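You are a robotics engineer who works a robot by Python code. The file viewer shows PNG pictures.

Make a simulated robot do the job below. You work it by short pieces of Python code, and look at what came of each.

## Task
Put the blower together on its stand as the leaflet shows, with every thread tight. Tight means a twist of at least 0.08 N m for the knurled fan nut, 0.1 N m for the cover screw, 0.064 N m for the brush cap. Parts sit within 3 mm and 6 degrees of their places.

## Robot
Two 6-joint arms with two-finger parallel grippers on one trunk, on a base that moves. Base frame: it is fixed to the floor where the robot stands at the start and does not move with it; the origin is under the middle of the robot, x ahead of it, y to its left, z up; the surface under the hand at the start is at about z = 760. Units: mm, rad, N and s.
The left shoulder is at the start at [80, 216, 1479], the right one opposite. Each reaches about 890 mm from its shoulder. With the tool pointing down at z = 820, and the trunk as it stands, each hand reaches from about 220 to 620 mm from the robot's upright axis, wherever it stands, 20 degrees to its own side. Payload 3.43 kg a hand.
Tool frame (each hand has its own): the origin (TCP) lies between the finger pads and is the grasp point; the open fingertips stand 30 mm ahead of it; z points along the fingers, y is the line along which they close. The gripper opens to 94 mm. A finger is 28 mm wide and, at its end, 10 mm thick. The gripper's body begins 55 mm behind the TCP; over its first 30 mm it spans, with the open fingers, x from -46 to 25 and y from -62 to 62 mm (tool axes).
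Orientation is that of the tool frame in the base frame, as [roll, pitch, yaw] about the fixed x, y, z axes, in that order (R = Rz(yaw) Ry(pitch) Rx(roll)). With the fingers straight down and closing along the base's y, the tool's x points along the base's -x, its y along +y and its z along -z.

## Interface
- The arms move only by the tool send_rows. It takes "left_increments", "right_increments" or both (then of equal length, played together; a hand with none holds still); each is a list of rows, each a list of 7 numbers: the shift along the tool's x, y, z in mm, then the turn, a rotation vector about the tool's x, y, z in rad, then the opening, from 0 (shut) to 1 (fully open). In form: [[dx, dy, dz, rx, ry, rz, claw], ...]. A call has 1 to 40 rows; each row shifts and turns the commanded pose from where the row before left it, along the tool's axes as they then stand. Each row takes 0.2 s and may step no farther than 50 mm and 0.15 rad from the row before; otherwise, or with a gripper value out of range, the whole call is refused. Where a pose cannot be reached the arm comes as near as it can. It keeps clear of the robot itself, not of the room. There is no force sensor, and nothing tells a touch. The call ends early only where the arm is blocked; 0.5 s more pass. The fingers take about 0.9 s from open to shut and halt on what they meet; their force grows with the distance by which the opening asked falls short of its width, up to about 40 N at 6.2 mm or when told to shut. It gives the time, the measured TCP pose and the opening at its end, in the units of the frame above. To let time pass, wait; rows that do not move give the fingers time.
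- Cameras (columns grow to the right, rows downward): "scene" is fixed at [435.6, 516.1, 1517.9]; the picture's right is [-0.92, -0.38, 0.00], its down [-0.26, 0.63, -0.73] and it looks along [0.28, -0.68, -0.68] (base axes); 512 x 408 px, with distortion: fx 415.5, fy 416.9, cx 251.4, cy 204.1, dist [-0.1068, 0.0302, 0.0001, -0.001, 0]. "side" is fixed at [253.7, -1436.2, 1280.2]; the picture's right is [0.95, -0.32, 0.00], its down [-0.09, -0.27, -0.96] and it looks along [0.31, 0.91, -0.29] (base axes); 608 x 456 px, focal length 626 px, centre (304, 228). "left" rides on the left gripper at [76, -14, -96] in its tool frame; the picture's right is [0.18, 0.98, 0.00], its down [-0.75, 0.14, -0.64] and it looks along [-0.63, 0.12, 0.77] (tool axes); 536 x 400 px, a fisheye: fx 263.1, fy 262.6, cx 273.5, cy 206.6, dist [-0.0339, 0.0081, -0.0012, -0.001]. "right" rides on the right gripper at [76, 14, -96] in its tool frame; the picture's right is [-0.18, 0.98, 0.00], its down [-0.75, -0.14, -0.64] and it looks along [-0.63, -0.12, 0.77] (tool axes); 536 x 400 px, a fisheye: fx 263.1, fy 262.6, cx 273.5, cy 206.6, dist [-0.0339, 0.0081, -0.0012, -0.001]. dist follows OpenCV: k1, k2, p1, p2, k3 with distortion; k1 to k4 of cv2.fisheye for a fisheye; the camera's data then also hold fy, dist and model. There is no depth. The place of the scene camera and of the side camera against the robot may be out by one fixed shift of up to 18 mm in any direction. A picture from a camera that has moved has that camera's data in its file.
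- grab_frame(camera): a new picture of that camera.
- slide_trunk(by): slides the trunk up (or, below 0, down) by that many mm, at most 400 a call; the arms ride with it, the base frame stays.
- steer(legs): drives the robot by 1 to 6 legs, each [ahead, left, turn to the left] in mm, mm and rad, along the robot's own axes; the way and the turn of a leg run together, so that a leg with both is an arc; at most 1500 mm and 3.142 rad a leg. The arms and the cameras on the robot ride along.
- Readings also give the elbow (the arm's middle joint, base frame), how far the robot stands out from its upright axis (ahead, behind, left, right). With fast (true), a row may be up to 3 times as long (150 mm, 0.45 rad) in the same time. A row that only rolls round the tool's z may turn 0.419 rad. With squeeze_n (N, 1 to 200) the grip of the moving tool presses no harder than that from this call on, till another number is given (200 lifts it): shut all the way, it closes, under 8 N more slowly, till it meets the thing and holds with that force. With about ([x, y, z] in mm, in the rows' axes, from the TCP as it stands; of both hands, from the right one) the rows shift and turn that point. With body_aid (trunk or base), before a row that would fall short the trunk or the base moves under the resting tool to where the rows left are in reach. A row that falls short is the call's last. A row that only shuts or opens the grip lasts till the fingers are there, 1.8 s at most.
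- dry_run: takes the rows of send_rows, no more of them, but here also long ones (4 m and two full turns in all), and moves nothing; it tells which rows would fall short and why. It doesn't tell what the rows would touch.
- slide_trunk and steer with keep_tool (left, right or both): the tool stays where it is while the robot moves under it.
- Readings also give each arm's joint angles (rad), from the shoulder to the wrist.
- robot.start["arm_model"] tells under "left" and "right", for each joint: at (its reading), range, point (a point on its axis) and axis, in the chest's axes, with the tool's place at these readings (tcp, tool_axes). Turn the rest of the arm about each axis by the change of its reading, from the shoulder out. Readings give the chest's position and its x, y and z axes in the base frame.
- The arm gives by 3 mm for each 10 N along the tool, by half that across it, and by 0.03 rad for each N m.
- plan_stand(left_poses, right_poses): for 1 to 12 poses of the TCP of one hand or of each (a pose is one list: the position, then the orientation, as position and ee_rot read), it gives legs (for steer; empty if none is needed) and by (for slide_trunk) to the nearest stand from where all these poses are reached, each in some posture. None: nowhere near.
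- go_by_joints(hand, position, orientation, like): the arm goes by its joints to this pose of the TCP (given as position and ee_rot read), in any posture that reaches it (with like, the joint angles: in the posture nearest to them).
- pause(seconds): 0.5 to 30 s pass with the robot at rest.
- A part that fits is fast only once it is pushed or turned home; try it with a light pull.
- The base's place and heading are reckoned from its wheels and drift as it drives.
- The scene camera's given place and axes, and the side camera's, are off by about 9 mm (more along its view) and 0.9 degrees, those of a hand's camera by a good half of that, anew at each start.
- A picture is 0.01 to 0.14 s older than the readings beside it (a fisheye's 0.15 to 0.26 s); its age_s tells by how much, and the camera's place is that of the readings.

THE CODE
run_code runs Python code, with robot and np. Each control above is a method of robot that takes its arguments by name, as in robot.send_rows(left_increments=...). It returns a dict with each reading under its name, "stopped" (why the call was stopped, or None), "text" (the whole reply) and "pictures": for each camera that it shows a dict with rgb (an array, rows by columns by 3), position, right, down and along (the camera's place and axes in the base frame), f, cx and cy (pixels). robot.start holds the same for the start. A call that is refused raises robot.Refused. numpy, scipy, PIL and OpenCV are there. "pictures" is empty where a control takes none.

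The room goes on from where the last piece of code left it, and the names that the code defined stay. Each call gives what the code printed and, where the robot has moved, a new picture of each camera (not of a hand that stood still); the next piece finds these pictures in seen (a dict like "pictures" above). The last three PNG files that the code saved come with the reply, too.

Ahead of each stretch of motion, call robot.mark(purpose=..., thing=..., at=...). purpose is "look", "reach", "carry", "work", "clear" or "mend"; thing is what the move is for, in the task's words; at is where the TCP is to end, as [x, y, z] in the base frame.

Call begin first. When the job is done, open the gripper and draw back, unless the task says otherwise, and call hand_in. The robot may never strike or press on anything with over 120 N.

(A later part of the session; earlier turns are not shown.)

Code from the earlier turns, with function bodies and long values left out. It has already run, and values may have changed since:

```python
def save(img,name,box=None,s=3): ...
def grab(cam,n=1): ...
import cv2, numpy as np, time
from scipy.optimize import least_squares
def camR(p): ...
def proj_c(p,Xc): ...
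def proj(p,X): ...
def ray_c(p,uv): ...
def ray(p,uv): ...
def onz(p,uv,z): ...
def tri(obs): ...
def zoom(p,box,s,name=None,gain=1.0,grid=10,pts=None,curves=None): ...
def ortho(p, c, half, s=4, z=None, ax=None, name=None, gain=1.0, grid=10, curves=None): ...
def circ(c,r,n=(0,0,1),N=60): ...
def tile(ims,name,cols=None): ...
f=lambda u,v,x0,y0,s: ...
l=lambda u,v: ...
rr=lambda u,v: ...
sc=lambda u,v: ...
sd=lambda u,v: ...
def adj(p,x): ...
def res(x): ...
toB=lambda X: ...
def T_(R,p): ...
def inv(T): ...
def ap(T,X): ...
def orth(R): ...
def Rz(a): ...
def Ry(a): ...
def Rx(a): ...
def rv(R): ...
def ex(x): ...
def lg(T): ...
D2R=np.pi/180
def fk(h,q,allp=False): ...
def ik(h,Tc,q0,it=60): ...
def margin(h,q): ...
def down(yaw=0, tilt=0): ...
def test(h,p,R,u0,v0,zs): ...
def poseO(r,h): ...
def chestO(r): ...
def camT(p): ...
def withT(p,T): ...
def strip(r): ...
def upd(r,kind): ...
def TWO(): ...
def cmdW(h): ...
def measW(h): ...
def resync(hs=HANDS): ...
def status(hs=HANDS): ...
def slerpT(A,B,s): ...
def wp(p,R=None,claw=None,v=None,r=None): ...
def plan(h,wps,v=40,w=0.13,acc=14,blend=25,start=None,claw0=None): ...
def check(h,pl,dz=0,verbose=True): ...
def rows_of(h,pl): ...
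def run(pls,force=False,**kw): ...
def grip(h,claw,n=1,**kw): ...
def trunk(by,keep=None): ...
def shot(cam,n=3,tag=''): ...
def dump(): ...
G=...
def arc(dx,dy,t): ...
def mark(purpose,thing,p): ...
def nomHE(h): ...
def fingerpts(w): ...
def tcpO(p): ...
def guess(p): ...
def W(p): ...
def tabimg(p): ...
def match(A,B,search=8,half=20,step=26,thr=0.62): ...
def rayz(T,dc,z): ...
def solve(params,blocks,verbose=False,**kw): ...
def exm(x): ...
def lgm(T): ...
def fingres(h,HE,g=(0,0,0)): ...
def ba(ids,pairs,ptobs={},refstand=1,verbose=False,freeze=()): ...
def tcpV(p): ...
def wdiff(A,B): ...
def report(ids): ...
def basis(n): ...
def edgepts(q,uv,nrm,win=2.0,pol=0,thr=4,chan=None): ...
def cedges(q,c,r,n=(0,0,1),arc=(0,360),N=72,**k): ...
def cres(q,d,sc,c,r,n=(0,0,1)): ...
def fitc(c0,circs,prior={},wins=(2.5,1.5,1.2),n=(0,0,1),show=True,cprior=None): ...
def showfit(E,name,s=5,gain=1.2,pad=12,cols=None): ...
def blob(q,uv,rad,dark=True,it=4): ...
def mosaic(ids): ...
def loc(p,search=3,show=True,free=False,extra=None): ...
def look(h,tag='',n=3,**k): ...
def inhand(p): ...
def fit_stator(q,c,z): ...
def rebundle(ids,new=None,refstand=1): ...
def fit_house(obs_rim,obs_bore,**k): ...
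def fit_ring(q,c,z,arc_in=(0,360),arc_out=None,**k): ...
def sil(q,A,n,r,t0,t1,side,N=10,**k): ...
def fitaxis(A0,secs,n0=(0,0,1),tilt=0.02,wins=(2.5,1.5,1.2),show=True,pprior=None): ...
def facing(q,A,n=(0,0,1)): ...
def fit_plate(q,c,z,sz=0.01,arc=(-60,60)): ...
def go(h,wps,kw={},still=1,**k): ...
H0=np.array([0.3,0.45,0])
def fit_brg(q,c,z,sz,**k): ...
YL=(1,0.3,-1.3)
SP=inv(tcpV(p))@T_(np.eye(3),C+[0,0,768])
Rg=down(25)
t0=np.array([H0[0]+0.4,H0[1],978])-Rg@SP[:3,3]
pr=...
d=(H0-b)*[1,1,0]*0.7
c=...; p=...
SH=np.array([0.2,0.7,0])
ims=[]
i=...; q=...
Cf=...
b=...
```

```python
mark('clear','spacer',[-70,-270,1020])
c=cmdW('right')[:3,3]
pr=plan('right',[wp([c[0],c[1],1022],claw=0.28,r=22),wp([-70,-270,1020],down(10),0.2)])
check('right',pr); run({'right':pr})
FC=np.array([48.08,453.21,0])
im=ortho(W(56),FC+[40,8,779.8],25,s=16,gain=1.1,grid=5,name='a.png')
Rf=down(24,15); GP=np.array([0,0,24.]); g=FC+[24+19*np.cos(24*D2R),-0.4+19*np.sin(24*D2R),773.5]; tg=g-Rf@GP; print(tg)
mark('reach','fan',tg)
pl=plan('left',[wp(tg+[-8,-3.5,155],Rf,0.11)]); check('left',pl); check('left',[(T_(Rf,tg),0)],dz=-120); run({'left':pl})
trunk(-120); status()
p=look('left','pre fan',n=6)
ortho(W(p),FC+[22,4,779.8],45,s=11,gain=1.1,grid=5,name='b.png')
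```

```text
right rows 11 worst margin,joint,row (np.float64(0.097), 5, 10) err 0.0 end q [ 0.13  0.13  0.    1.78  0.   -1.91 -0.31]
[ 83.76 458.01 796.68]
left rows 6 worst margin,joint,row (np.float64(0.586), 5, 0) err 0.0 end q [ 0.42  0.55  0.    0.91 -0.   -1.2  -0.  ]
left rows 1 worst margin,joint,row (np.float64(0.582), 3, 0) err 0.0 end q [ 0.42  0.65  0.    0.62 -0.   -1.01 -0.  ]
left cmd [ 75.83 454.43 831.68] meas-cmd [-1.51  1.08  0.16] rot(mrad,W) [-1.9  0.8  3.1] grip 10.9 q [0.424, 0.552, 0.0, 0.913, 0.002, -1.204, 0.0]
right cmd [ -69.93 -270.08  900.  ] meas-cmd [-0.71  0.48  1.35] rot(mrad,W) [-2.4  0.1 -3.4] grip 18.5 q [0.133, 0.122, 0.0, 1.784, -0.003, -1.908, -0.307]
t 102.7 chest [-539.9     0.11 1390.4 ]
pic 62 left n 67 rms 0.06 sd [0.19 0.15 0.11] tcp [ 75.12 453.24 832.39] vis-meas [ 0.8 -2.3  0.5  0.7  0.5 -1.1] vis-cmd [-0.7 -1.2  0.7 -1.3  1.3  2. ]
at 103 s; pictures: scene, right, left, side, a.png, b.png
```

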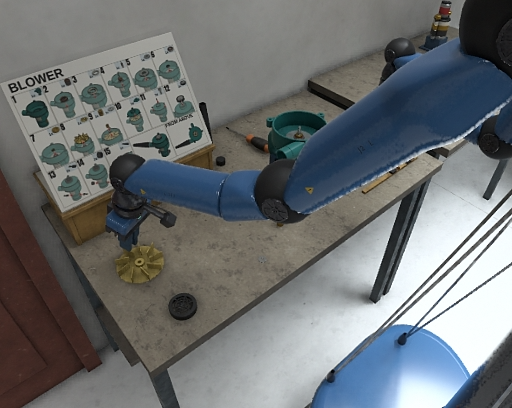

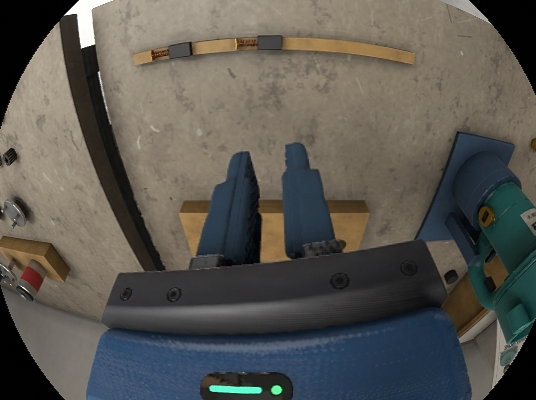

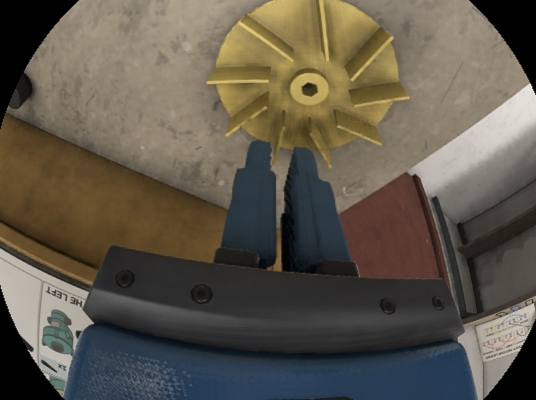

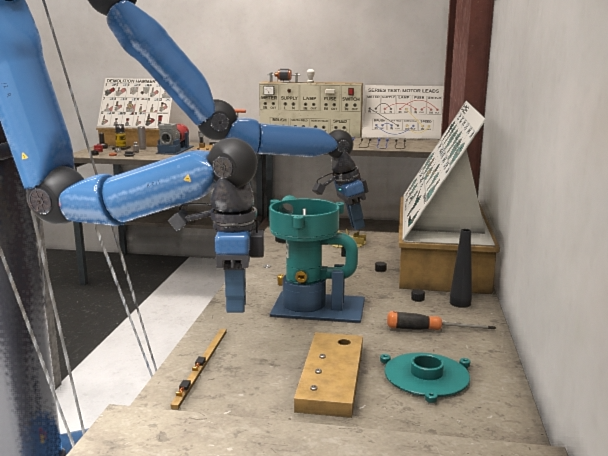

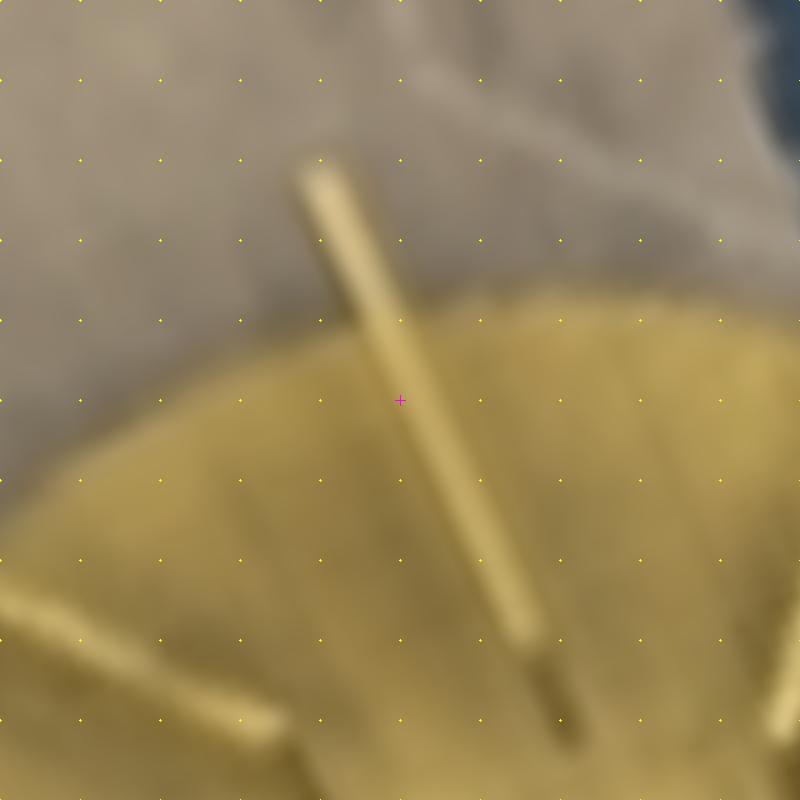

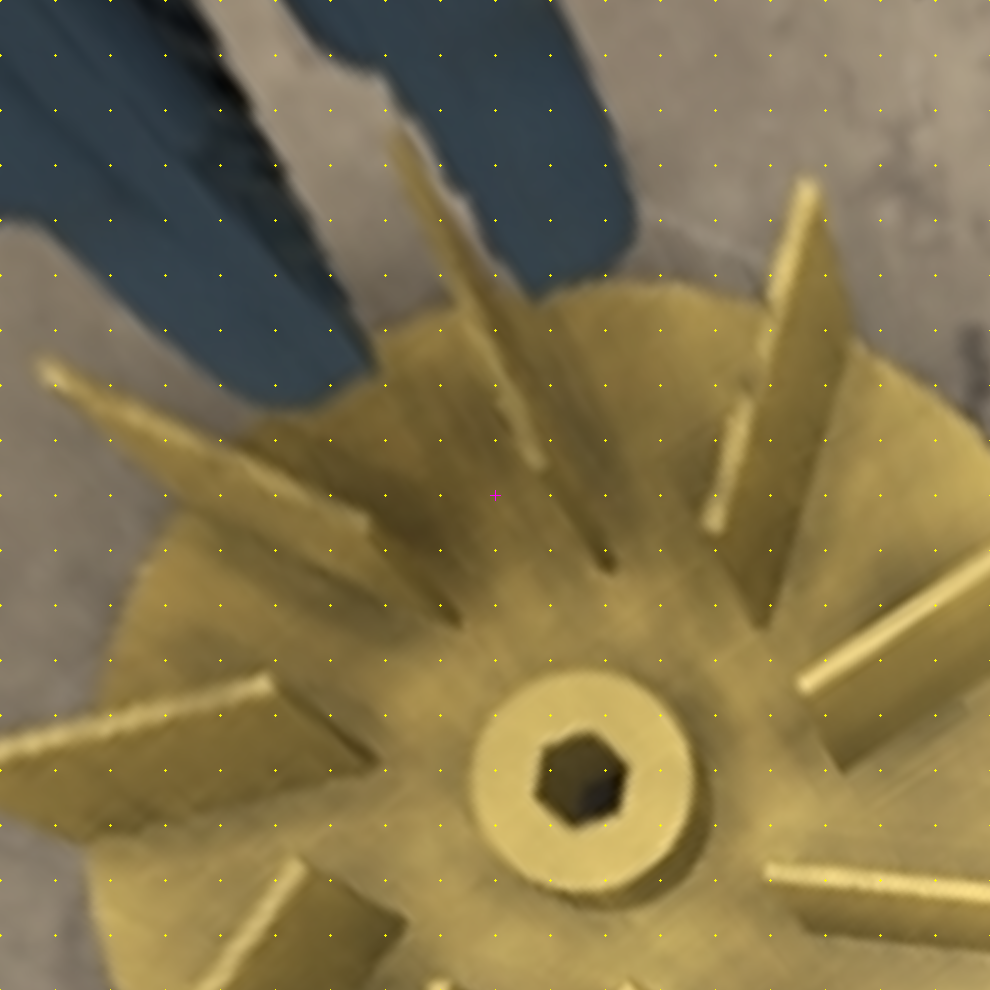

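```python
def hexfit(q,c,z,n=(0,0,1),r=4.2,k=6,pol=1):
    uv,sc=cedges(q,np.array([c[0],c[1],z]),r,n,N=90,win=2.5,pol=pol); X=onz(q,uv,z)[:,:2]-c[:2]
    def f(x):
        d=X-x[:2]; a=np.arctan2(d[:,1],d[:,0]); ph=((a-x[2])%(2*np.pi/k))-np.pi/k; return np.hypot(*d.T)*np.cos(ph)-x[3]
    best=min((least_squares(f,[0,0,a,r*0.9],loss='soft_l1',f_scale=0.15) for a in np.arange(0,2*np.pi/k,0.2)),key=lambda s:s.cost)
    return np.r_[c[:2]+best.x[:2]],(np.degrees(best.x[2])+180/k)%(360/k)-180/k,best.x[3],np.std(f(best.x))
for i in (56,62): print(hexfit(W(i),FC,770))
Rf=down(23,15); g=FC+[42.1,7.55,773.8]; tg=g-Rf@GP+[0.7,1.0,-0.5]
go('left',[wp(tg+[-1,-0.4,20],Rf,0.10,v=14,r=5),wp(tg,claw=0.09,v=9)],still=0)
grip('left',0.0,squeeze_n=200); status(['left'])
p=look('left','fan held',n=5); i=p['id']
hc,ha,hr,he=hexfit(W(i),FC,770); print(hc,ha,hr,he)
Cf,cf,E=fitc(hc,{'hub':dict(z=770,r=10.6,sr=.05,obs=[(i,(0,360),-1)]),'disc':dict(z=762.2,r=54.86,sr=.05,obs=[(i,[(60,150),(250,330)],-1,YL)])},wins=(2,1.2))
```

```text
(array([ 48.28, 453.23]), np.float64(-9.171252525331724), np.float64(4.07121567832974), np.float64(0.14760759591964348))
(array([ 48.13, 453.26]), np.float64(-10.73280612793505), np.float64(4.271237068210819), np.float64(0.09206527484446834))
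left cmd [ 85.16 459.33 796.48] meas-cmd [-1.49 -0.54  0.76] rot(mrad,W) [ 2.2  1.5 -1.4] grip 0.9 q [0.426, 0.66, 0.0, 0.604, 0.005, -1.0, -0.026]
t 105.0 chest [-539.58    0.16 1390.3 ]
pic 63 left n 56 rms 0.08 sd [0.17 0.14 0.11] tcp [ 83.84 457.61 797.19] vis-meas [ 0.2 -1.2 -0.1 -0.1 -0.1 -0.6] vis-cmd [-1.3 -1.7  0.7  2.1  1.4 -2. ]
[ 48.15 453.8 ] -12.3762930781471 4.229012734156235 0.10283184269338465
centre [ 48.   453.59   0.  ] sd [0.06 0.06]
   hub z,r [770.18  10.83] sd [0.13 0.02] [(63, 72, 0.11)]
   disc z,r [762.45  54.81] sd [0.11 0.05] [(63, 24, 0.13)]
at 105 s; pictures: scene, left, side
```

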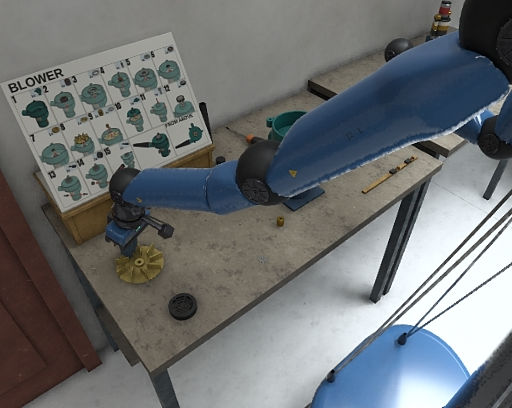

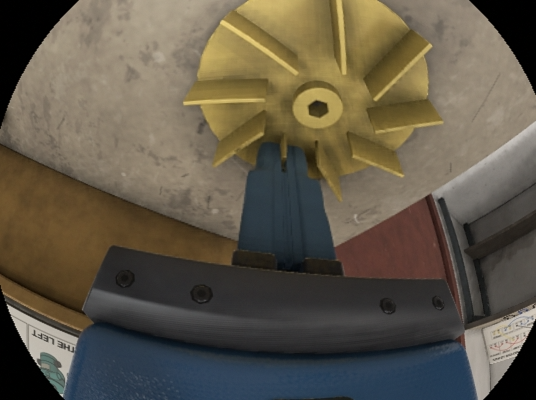

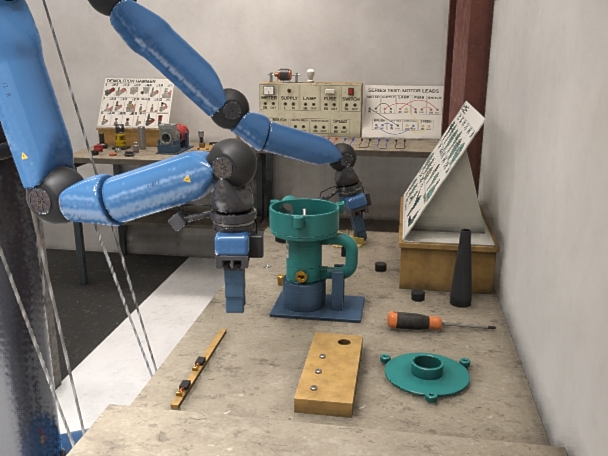

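```python
FAN=inv(tcpV(63))@T_(Rz(-12.4*D2R),[48.1,453.7,760.1])
E63=cmdW('left')[:3,:3]@tcpV(63)[:3,:3].T
def fanpose(x,y,z,a=-60.3): return T_(Rz(a*D2R),[x,y,z])@inv(FAN)
Tt=fanpose(SH[0]+0.5,SH[1]+0.6,974); Th=fanpose(SH[0]+0.5,SH[1]+0.6,988)
mark('carry','fan',fanpose(SH[0],SH[1],946)[:3,3])
c=cmdW('left')[:3,3]
pl=plan('left',[wp(c+[0,0,40],v=22,r=25),wp([55,210,1025],down(-2,15),r=70),wp(Th[:3,3],Th[:3,:3],r=8),wp(Tt[:3,3],Tt[:3,:3],v=10)])
check('left',pl); run({'left':pl+pl[-1:]*2}); status(['left'])
p=look('left','fan over shaft',n=5); i=p['id']
def fanstate(p):
    T=tcpV(p)@FAN; q=W(p); top=ap(T,[0,0,9.9])
    hc,ha,hr,he=hexfit(q,top,top[2]); print('pred',T[:3,3],'yaw',np.degrees(np.arctan2(T[1,0],T[0,0])).round(1),'axis',T[:2,2]*1000,'| hex',hc,round(ha,1),round(hr,2),round(he,2))
    fitc(hc,{'hub':dict(z=top[2],r=10.83,sr=.02,obs=[(q,(0,360),-1)]),'disc':dict(z=T[2,3]+2.3,r=54.83,sr=.02,obs=[(q,[(10,110),(200,290)],-1,(1,0,-1))])},wins=(2,1.2))
    return T
T=fanstate(p); ps=shot('side',4)
ortho(W(ps),SH+[0,0,975],(70,40),s=9,ax=facing(W(ps),SH+[0,0,975]),gain=1.3,name='a.png',curves=[ap(T,circ([0,0,0],55))])
```

```text
left rows 20 worst margin,joint,row (np.float64(0.09), 5, 12) err 0.0 end q [-0.46  0.46  0.    1.63 -0.01 -1.83  0.02]
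left cmd [  27.56  -22.6  1011.09] meas-cmd [-0.78 -0.64 -0.75] rot(mrad,W) [2.9 0.3 0.1] grip 0.0 q [-0.457, 0.461, 0.0, 1.632, -0.012, -1.833, 0.017]
t 109.5 chest [-539.58   -0.06 1390.3 ]
pic 64 left n 160 rms 0.11 sd [0.2  0.12 0.08] tcp [  26.62  -23.62 1010.53] vis-meas [-0.2 -0.4  0.2 -0.4 -2.8  0.5] vis-cmd [-0.9 -1.  -0.6  2.5 -2.5  0.6]
pred [ -0.16   0.36 973.43] yaw -60.3 axis [-2.47 -2.52] | hex [-0.02 -0.07] -14.4 3.44 0.0
centre [-0.8  -0.42  0.  ] sd [0.5  0.08]
   hub z,r [985.14  10.83] sd [0.89 0.02] [(64, 6, 0.02)]
   disc z,r [975.73  54.83] sd [10.    0.02] []
at 110 s; pictures: scene, left, side, a.png
```

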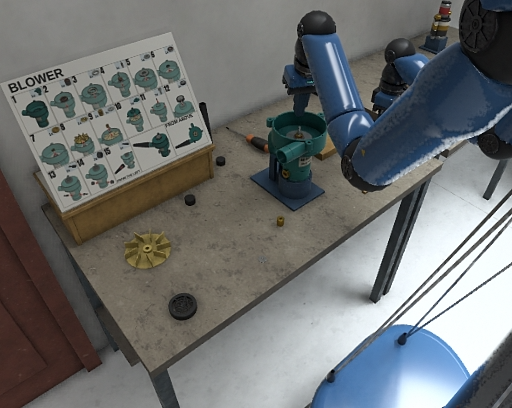

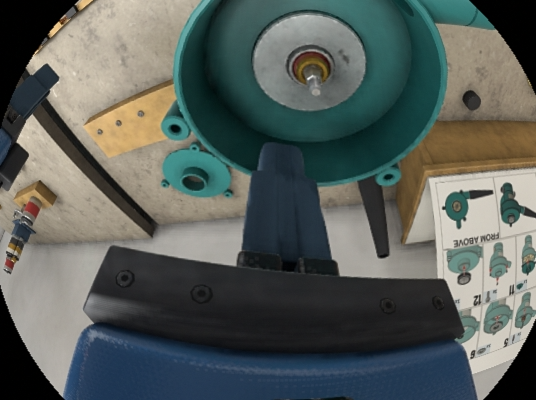

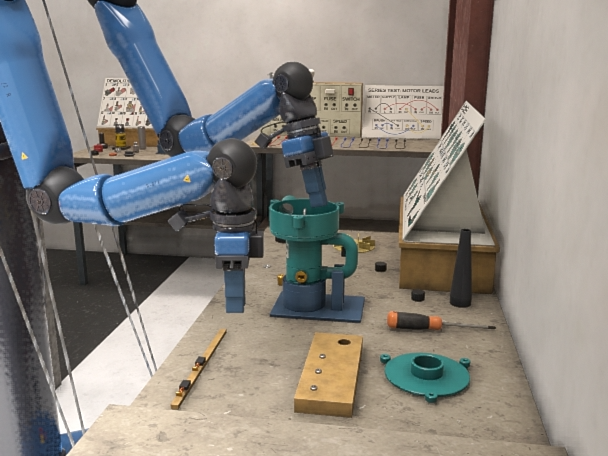

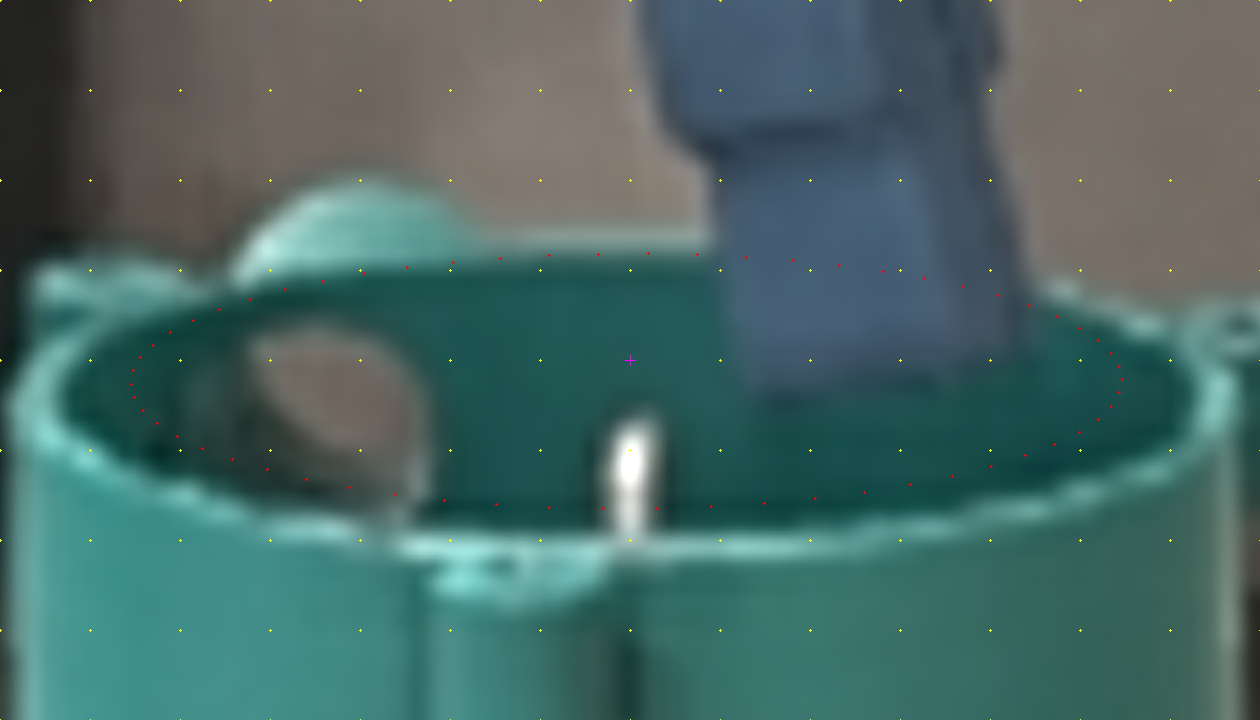

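```python
pc=shot('scene',8,'fan fallen')
print(onz(W(pc),(147.3,248.3),770))
Cf,cf,E=fitc(onz(W(pc),(147.3,248.3),770)[:2],{'disc':dict(z=762.3,r=54.83,sz=.3,sr=.2,obs=[(pc['id'],(0,360),-1,YL)]),'hub':dict(z=770,r=10.7,sz=.3,sr=.1,obs=[(pc['id'],(0,360),-1)])},wins=(3,1.5,1.2))
tile([ortho(W(pc),Cf+[0,0,779.8],70,s=6,gain=1.6),ortho(W(6),FC+[0,0,779.8],70,s=6,gain=1.6),ortho(W(64),SH+[0,0,956],10,s=42,gain=1.3,grid=2)[:, 280:560]],'a.png')
```

```text
[ 70.29 418.17 770.  ]
centre [ 72.63 418.05   0.  ] sd [0.21 0.11]
   disc z,r [762.3   55.03] sd [0.23 0.09] [(66, 66, 0.14)]
   hub z,r [770.01  10.54] sd [0.23 0.06] [(66, 72, 0.06)]
at 110 s; pictures: none, as the robot has not moved
```

```python
FC=np.array([72.6,418.05,0])
tile([ortho(W(pc),Cf+[0,0,779.8],70,s=6,gain=1.6),ortho(W(6),[48.08,453.21,779.8],70,s=6,gain=1.6)],'a.png')
for zs in (1390,1360,1340,1330): print(zs,test('left',(72.6,418,793),down(10),-540,0,zs))
```

```text
1390 (array([ 0.36,  0.92,  0.  ,  0.11, -0.  , -1.02, -0.19]), np.float64(10.5), array([0.07, 3.  ]))
1360 (array([ 0.36,  0.75,  0.  ,  0.54, -0.  , -1.29, -0.19]), np.float64(0.0), array([0.5, 3. ]))
1340 (array([ 0.36,  0.71,  0.  ,  0.69, -0.  , -1.4 , -0.19]), np.float64(0.0), array([0.61, 5.  ]))
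1330 (array([ 0.36,  0.69,  0.  ,  0.75, -0.  , -1.44, -0.19]), np.float64(0.0), array([0.56, 5.  ]))
at 110 s; pictures: a.png
```

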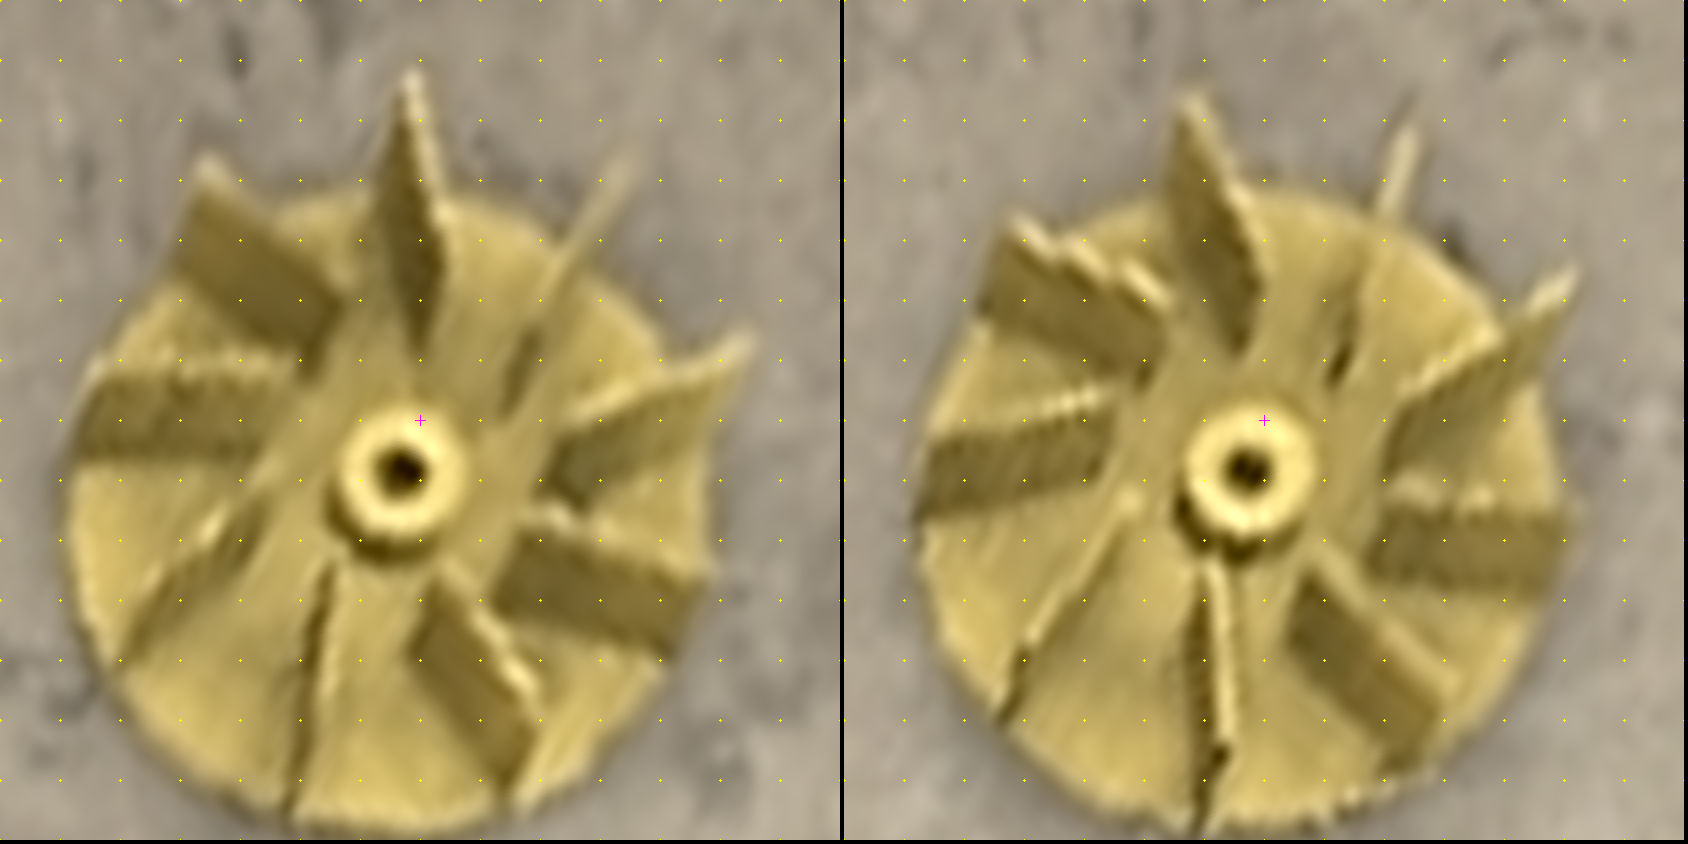

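```python
mark('mend','fan',[72.6,418,793.5])
pl=plan('left',[wp([45,130,1012],down(-8,12),0.1,r=70),wp([72,400,880],down(19),0.18,r=20),wp([73.3,419,850],down(19),0.18)])
check('left',pl); run({'left':pl}); trunk(-30); status()
p=look('left','pre fan 2',n=5); i=p['id']
Cf,cf,E=fitc(FC[:2],{'hub':dict(z=770,r=10.8,sz=.2,obs=[(i,(0,360),-1)]),'disc':dict(z=762.3,r=54.83,sz=.2,sr=.1,obs=[(i,(130,270),-1,YL)])},wins=(2,1.2))
print(hexfit(W(p),Cf,770))
ortho(W(p),Cf+[0,0,779.8],45,s=11,gain=1.3,grid=5,name='a.png',curves=[circ(Cf+[0,0,779.8],24.5,N=72)])
```

```text
left rows 16 worst margin,joint,row (np.float64(0.099), 5, 4) err 0.0 end q [ 0.37  0.7   0.    0.73 -0.   -1.43 -0.03]
left cmd [ 73.32 418.98 820.  ] meas-cmd [-2.44 -0.26  0.26] rot(mrad,W) [-3.4 -3.6 -1.5] grip 16.9 q [0.37, 0.684, 0.0, 0.763, 0.003, -1.445, -0.038]
right cmd [ -69.91 -270.1   870.  ] meas-cmd [-1.15  0.02  0.25] rot(mrad,W) [-2.4  0.1 -3.4] grip 18.5 q [0.133, 0.124, 0.0, 1.785, -0.003, -1.909, -0.307]
t 114.2 chest [-540.87    0.25 1360.  ]
pic 67 left n 84 rms 0.05 sd [0.15 0.14 0.08] tcp [ 71.33 417.37 820.26] vis-meas [ 0.5 -1.4  0.   0.8  1.3 -1.2] vis-cmd [-2.  -1.6  0.3 -2.7 -2.4 -2.7]
centre [ 72.56 418.07   0.  ] sd [0.07 0.05]
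   hub z,r [769.8   10.73] sd [0.15 0.03] [(67, 54, 0.15)]
   disc z,r [762.3   54.69] sd [0.17 0.06] [(67, 26, 0.12)]
(array([ 72.72, 418.2 ]), np.float64(-24.154115374867274), np.float64(4.180385023865797), np.float64(0.10400860031961497))
at 114 s; pictures: scene, right, left, side, a.png
```

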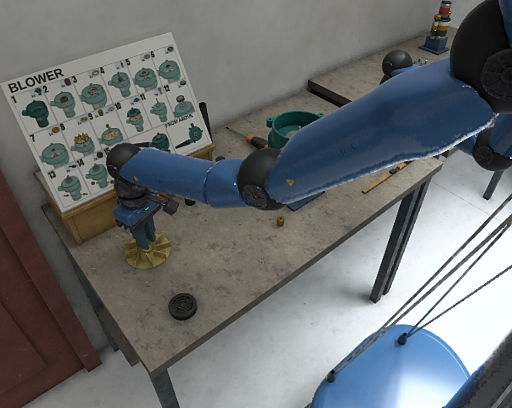

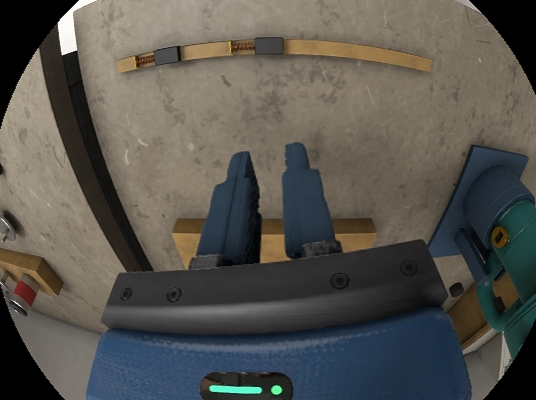

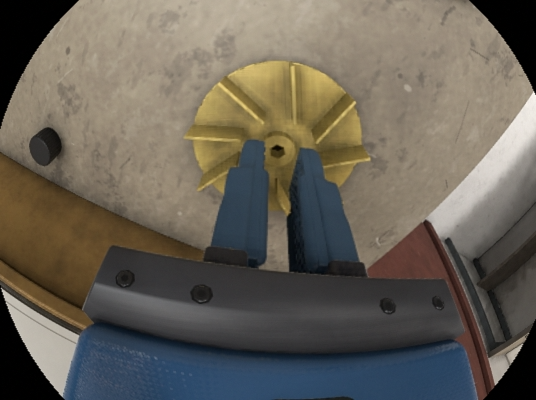

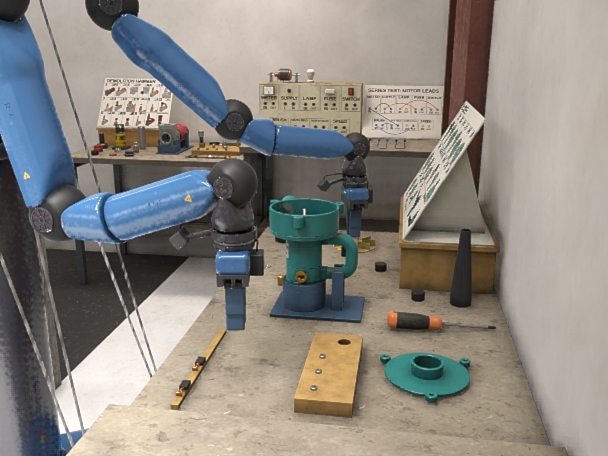

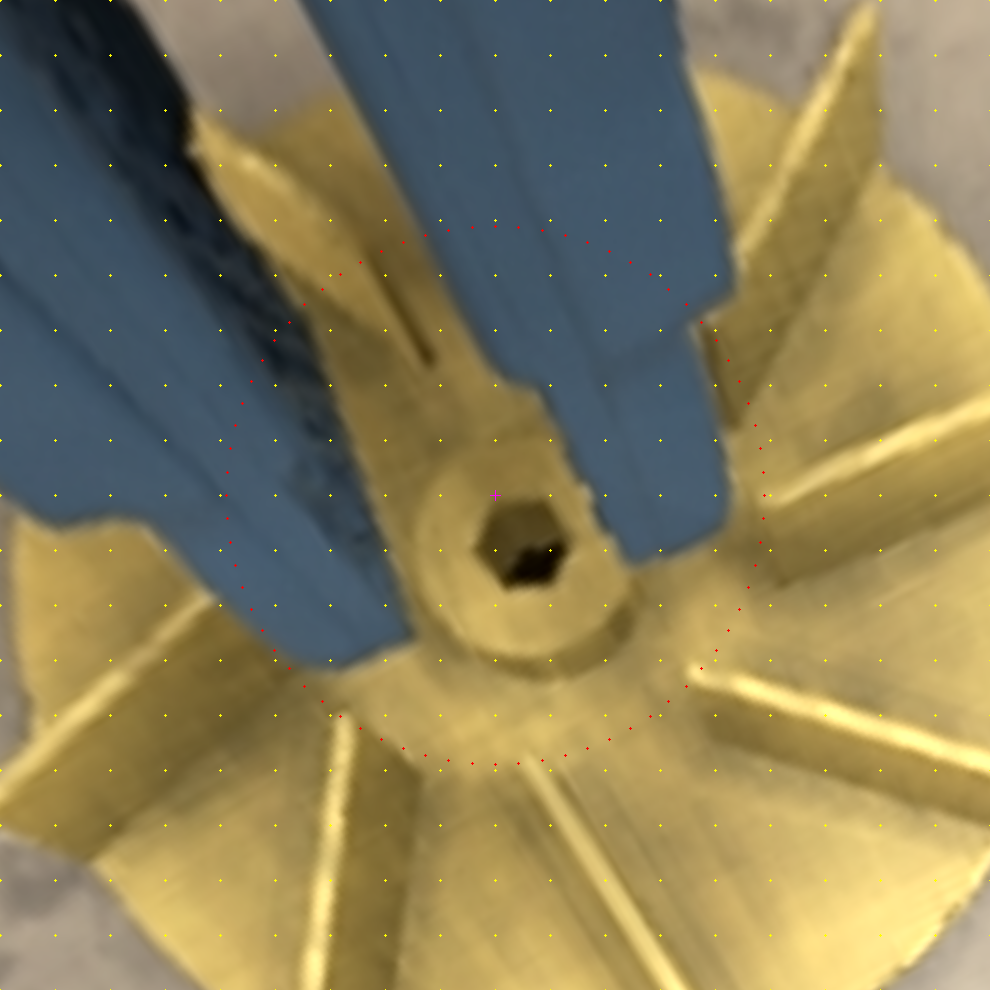

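```python
FC=np.array([72.6,418.1,0])
go('left',[wp([74.2,419.5,812],down(18.8),0.18,v=8,r=2),wp([74.2,419.5,802.3],claw=0.18,v=6)],still=0)
grip('left',0.265,3); status(['left'])
p=look('left','fan spread',n=4); i=p['id']
hc,ha,hr,he=hexfit(W(p),FC,770); print(hc,ha,ap(inv(tcpV(p)),[hc[0],hc[1],770]))
zoom(W(p),(215,110,345,230),8,'a.png',gain=1.5,grid=0)
```

```text
left cmd [ 74.2 419.5 802.3] meas-cmd [-0.69  0.02  1.46] rot(mrad,W) [1.7 3.4 2. ] grip 24.9 q [0.367, 0.728, 0.0, 0.625, -0.003, -1.354, -0.035]
t 116.5 chest [-540.33    0.31 1359.9 ]
pic 68 left n 77 rms 0.06 sd [0.14 0.13 0.07] tcp [ 72.68 417.83 803.06] vis-meas [-0.8 -1.7 -0.7  0.8  0.7 -1.4] vis-cmd [-1.5 -1.7  0.8  2.6  4.1  0.6]
[ 72.78 417.3 ] -24.227796808175015 [-0.03 -0.66 33.05]
at 117 s; pictures: scene, left, side, a.png
```

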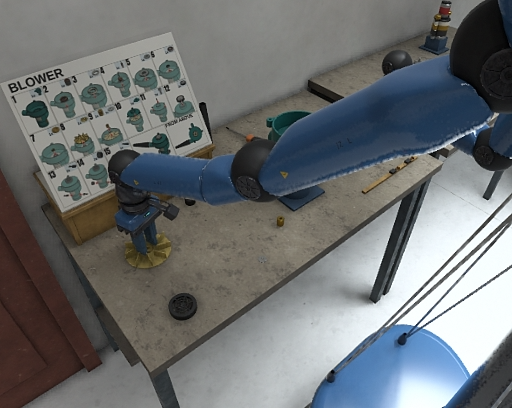

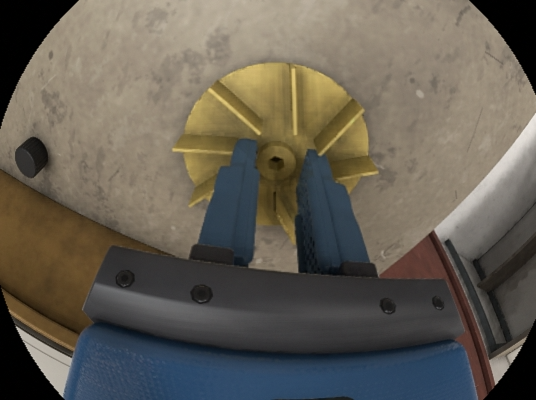

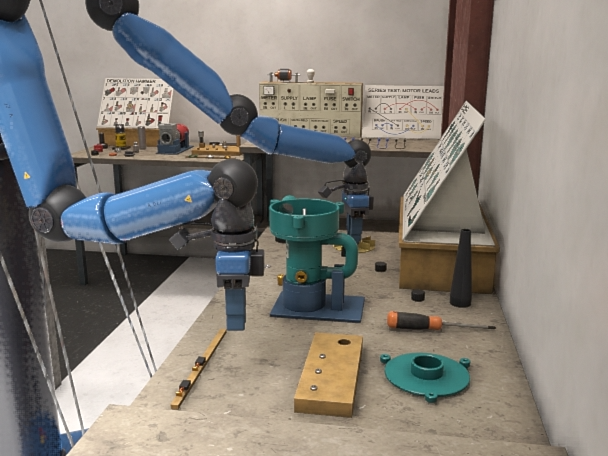

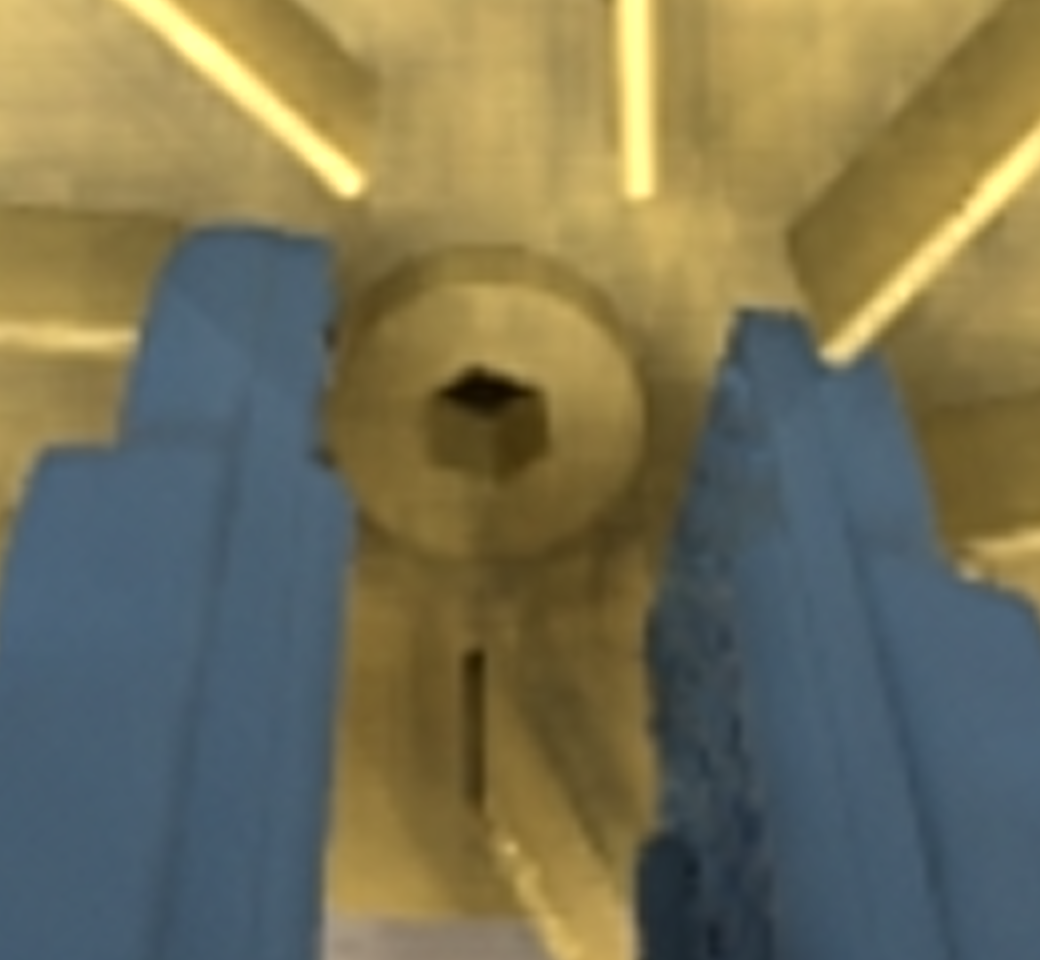

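```python
c=cmdW('left')[:3,3]
go('left',[wp([c[0]+0.1,c[1]-0.2,793.0],v=4)],still=0)
grip('left',0.0,squeeze_n=200); status(['left'])
p=look('left','fan hub held',n=4); i=p['id']
hc,ha,hr,he=hexfit(W(p),FC,770); print(hc,ha,hr,he,ap(inv(tcpV(p)),[hc[0],hc[1],770]))
FAN=inv(tcpV(p))@T_(Rz(ha*D2R),[hc[0],hc[1],760.1]); fan_ref=p
if 19<G['r']['left_grip_width']<23:
    mark('carry','fan',[0.2,0.7,979.5])
    trunk(148); status()
    p=look('left','fan lifted',n=4); T=fanstate(p)
```

```text
left cmd [ 74.3 419.3 793. ] meas-cmd [-1.99  0.37  0.66] rot(mrad,W) [1.7 3.4 2. ] grip 20.5 q [0.365, 0.745, 0.0, 0.559, -0.003, -1.306, -0.033]
t 118.2 chest [-540.42    0.26 1359.9 ]
pic 69 left n 75 rms 0.05 sd [0.14 0.12 0.07] tcp [ 71.91 416.97 793.6 ] vis-meas [-0.4 -2.7 -0.1  0.9  0.3 -1.3] vis-cmd [-2.4 -2.3  0.6  2.7  3.7  0.7]
[ 72.18 417.47] -20.514070199981518 4.222220400701709 0.24173905204273674 [-0.48  0.3  23.6 ]
left cmd [ 74.22 419.4  941.  ] meas-cmd [-1.88 -0.93  0.46] rot(mrad,W) [1.7 3.4 2. ] grip 20.5 q [0.367, 0.745, 0.0, 0.56, -0.003, -1.307, -0.033]
right cmd [ -70. -270. 1018.] meas-cmd [-1.52  0.73 -0.25] rot(mrad,W) [-2.4  0.1 -3.4] grip 18.5 q [0.133, 0.124, 0.0, 1.787, -0.003, -1.913, -0.305]
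t 120.6 chest [-540.8    -0.36 1505.9 ]
pic 70 left n 121 rms 0.04 sd [0.17 0.22 0.17] tcp [ 70.86 417.54 940.58] vis-meas [-1.5 -0.9 -0.9  0.3  0.7 -1.6] vis-cmd [-3.4 -1.9 -0.4  2.1  4.2  0.4]
pred [ 71.12 418.03 907.08] yaw -20.5 axis [0.43 0.6 ] | hex [ 71.41 418.52] -21.5 3.94 0.43
centre [ 71.11 417.8    0.  ] sd [0.06 0.04]
   hub z,r [916.42  10.82] sd [0.12 0.02] [(70, 30, 0.32)]
   disc z,r [909.    54.83] sd [0.16 0.02] [(70, 20, 0.11)]
at 121 s; pictures: scene, right, left, side
```

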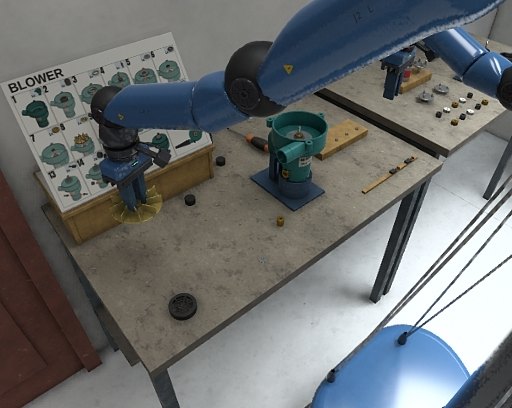

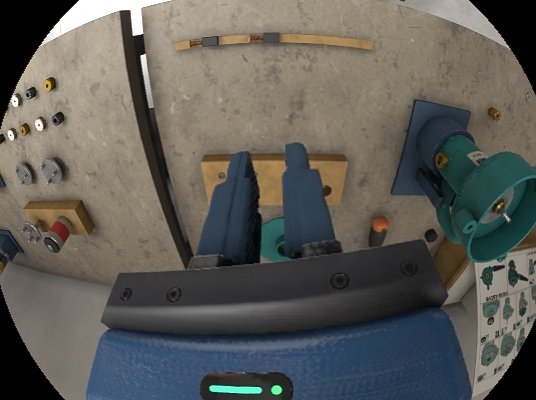

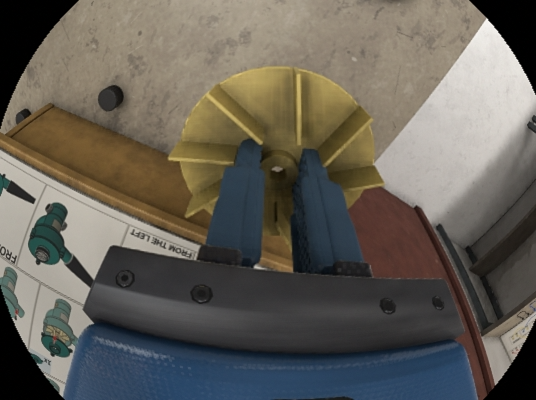

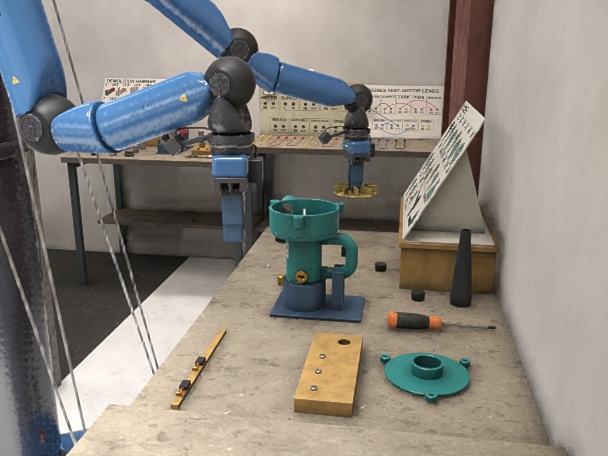

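```python
def bladephase(q,T,rr=np.arange(30,50,2.)):
    # phase of the blade tops in frame T (origin at the fan's underside)
    a=np.arange(0,360,0.25); best=[]
    ph=np.arange(-20,20,0.25); sc=np.zeros(len(ph)); g=q['f32'].mean(2); camd=ap(inv(T),q['position']); ca=np.degrees(np.arctan2(camd[1],camd[0]))
    for j,f in enumerate(ph):
        for k in range(9):
            al=f+40*k
            if abs((al+12-ca+180)%360-180)>75: continue
            s=np.arange(4,30,1.); P=24.5*np.array([np.cos(al*D2R),np.sin(al*D2R)])+s[:,None]*[np.cos((al+23)*D2R),np.sin((al+23)*D2R)]
            uv=proj(q,ap(T,np.c_[P,np.full(len(s),19.7)])).astype(np.float32)
            n=np.array([-np.sin((al+23)*D2R),np.cos((al+23)*D2R)])*2
            v=[cv2.remap(g,*[x[None] for x in proj(q,ap(T,np.c_[P+o*n,np.full(len(s),19.7)])).astype(np.float32).T],cv2.INTER_LINEAR).mean() for o in (-1,0,1)]
            sc[j]+=v[1]-(v[0]+v[2])/2
    return ph[sc.argmax()]
for i,c,hx in ((56,(48.1,453.2),-9.2),(62,(48.1,453.25),-10.7),(63,(48.1,453.7),-12.4),(67,(72.6,418.1),-24.2),(68,(72.78,417.3),-24.2),(69,(72.18,417.47),-20.5)):
    b=bladephase(W(i),T_(np.eye(3),[c[0],c[1],760.1])); print(i,b,hx,hx-b)
print(bladephase(W(70),tcpV(70)@FAN),bladephase(W(69),tcpV(69)@FAN))
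```

```text
56 0.25 -9.2 -9.45
62 0.25 -10.7 -10.95
63 -0.75 -12.4 -11.65
67 -11.25 -24.2 -12.95
68 -11.25 -24.2 -12.95
69 -12.0 -20.5 -8.5
8.5 8.5
at 121 s; pictures: none, as the robot has not moved
```

```python
FAN=inv(tcpV(69))@T_(Rz(-23.7*D2R),[72.15,417.35,760.1])
Tt=fanpose(SH[0]+0.3,SH[1]+0.5,973); Th=fanpose(SH[0]+0.3,SH[1]+0.5,988); Rg=down(18.8-36.6)
pl=plan('left',[wp([40,230,1024],down(0),r=70),wp(Th[:3,3],Rg,r=8),wp(Tt[:3,3],Rg,v=10)])
check('left',pl); run({'left':pl+pl[-1:]*2}); status(['left'])
p=look('left','fan over shaft',n=4); T=fanstate(p); ps=shot('side',4); print(bladephase(W(p),T))
ortho(W(ps),SH+[0,0,975],(70,30),s=9,ax=facing(W(ps),SH+[0,0,975]),gain=1.3,name='a.png',curves=[ap(T,circ([0,0,1],55))])
```

```text
left rows 16 worst margin,joint,row (np.float64(0.189), 5, 9) err 0.0 end q [-0.43  0.44  0.    1.3  -0.   -1.74  0.12]
left cmd [   0.08    1.04 1006.5 ] meas-cmd [-2.31 -0.51  0.71] rot(mrad,W) [ 1.8 -4.5  2.8] grip 20.5 q [-0.438, 0.433, 0.0, 1.316, -0.003, -1.745, 0.133]
t 124.3 chest [-540.93   -0.54 1506.  ]
pic 71 left n 303 rms 0.06 sd [0.08 0.1  0.05] tcp [  -1.36   -0.15 1007.28] vis-meas [ 0.9 -0.7  0.1 -1.2 -1.2  0.3] vis-cmd [-1.4 -1.2  0.8  0.6 -5.7  3.1]
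pred [ -0.7   -0.11 973.78] yaw -60.2 axis [-7.15  3.7 ] | hex [-0.31  0.18] -0.2 3.97 0.29
centre [-0.84 -0.3   0.  ] sd [0.08 0.05]
   hub z,r [983.01  10.84] sd [0.17 0.02] [(71, 12, 0.56)]
   disc z,r [976.56  54.83] sd [0.11 0.02] [(71, 23, 0.18)]
12.0
at 124 s; pictures: scene, left, side, a.png
```

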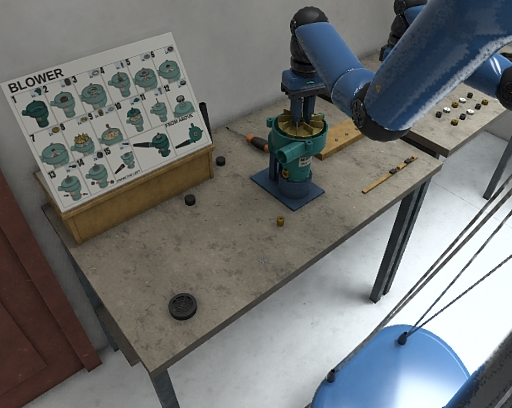

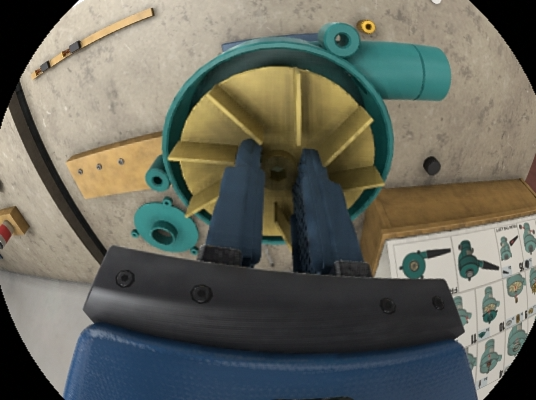

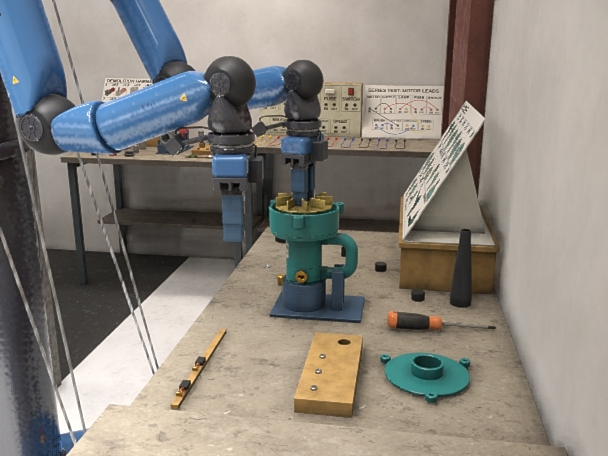

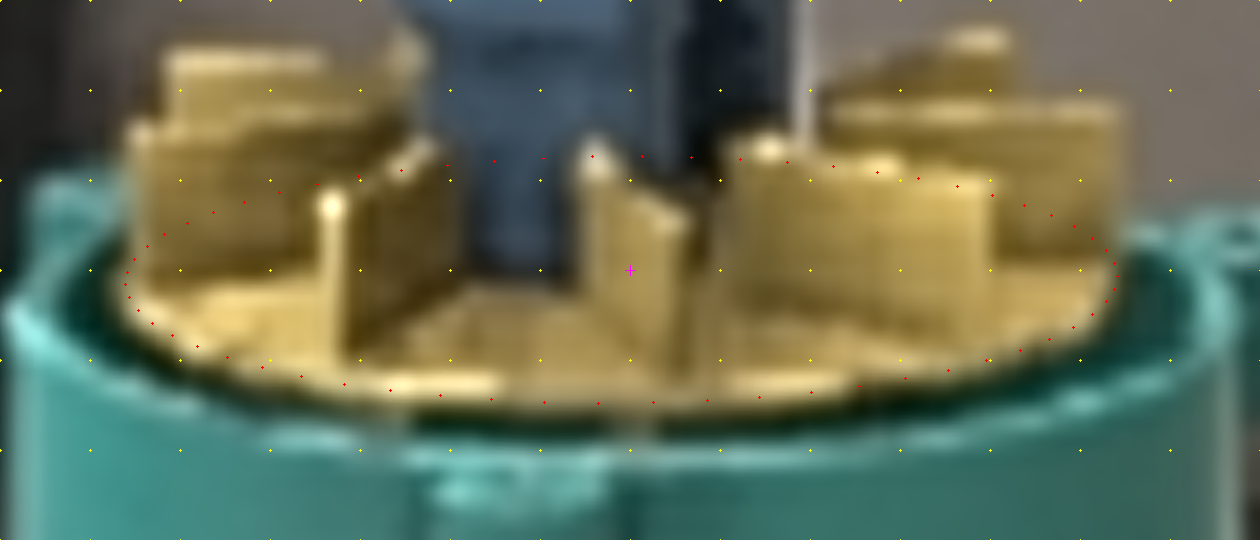

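```python
c=cmdW('left')[:3,3]+[0.9,0.8,0]
go('left',[wp([c[0],c[1],1003],v=4,r=1),wp([c[0],c[1],991.5],v=5)],still=2); status(['left'])
p=look('left','fan on thread',n=5); T=tcpV(p)@FAN; print(T[:3,3],T[:2,2]*1000)
q=W(p)
zoom(q,(250,140,310,200),13,'a.png',gain=2.2,grid=0,curves=[proj(q,ap(T,circ([0,0,9.9],4.88,N=6))),proj(q,circ(SH+[0,0,968],2.5,N=12))])
```

```text
left cmd [  0.98   1.84 991.5 ] meas-cmd [-2.31 -1.08  1.71] rot(mrad,W) [ 1.8 -4.5  2.8] grip 20.5 q [-0.436, 0.431, 0.0, 1.271, -0.003, -1.698, 0.129]
t 125.6 chest [-540.84   -0.5  1506.  ]
pic 73 left n 228 rms 0.05 sd [0.1  0.11 0.06] tcp [ -0.85   1.38 991.9 ] vis-meas [ 0.5  0.6 -1.3 -0.5 -0.2  0.3] vis-cmd [-1.8 -0.5  0.4  1.4 -4.7  3.1]
[ -0.22   1.44 958.4 ] [-6.16  2.98]
at 126 s; pictures: scene, left, side, a.png
```

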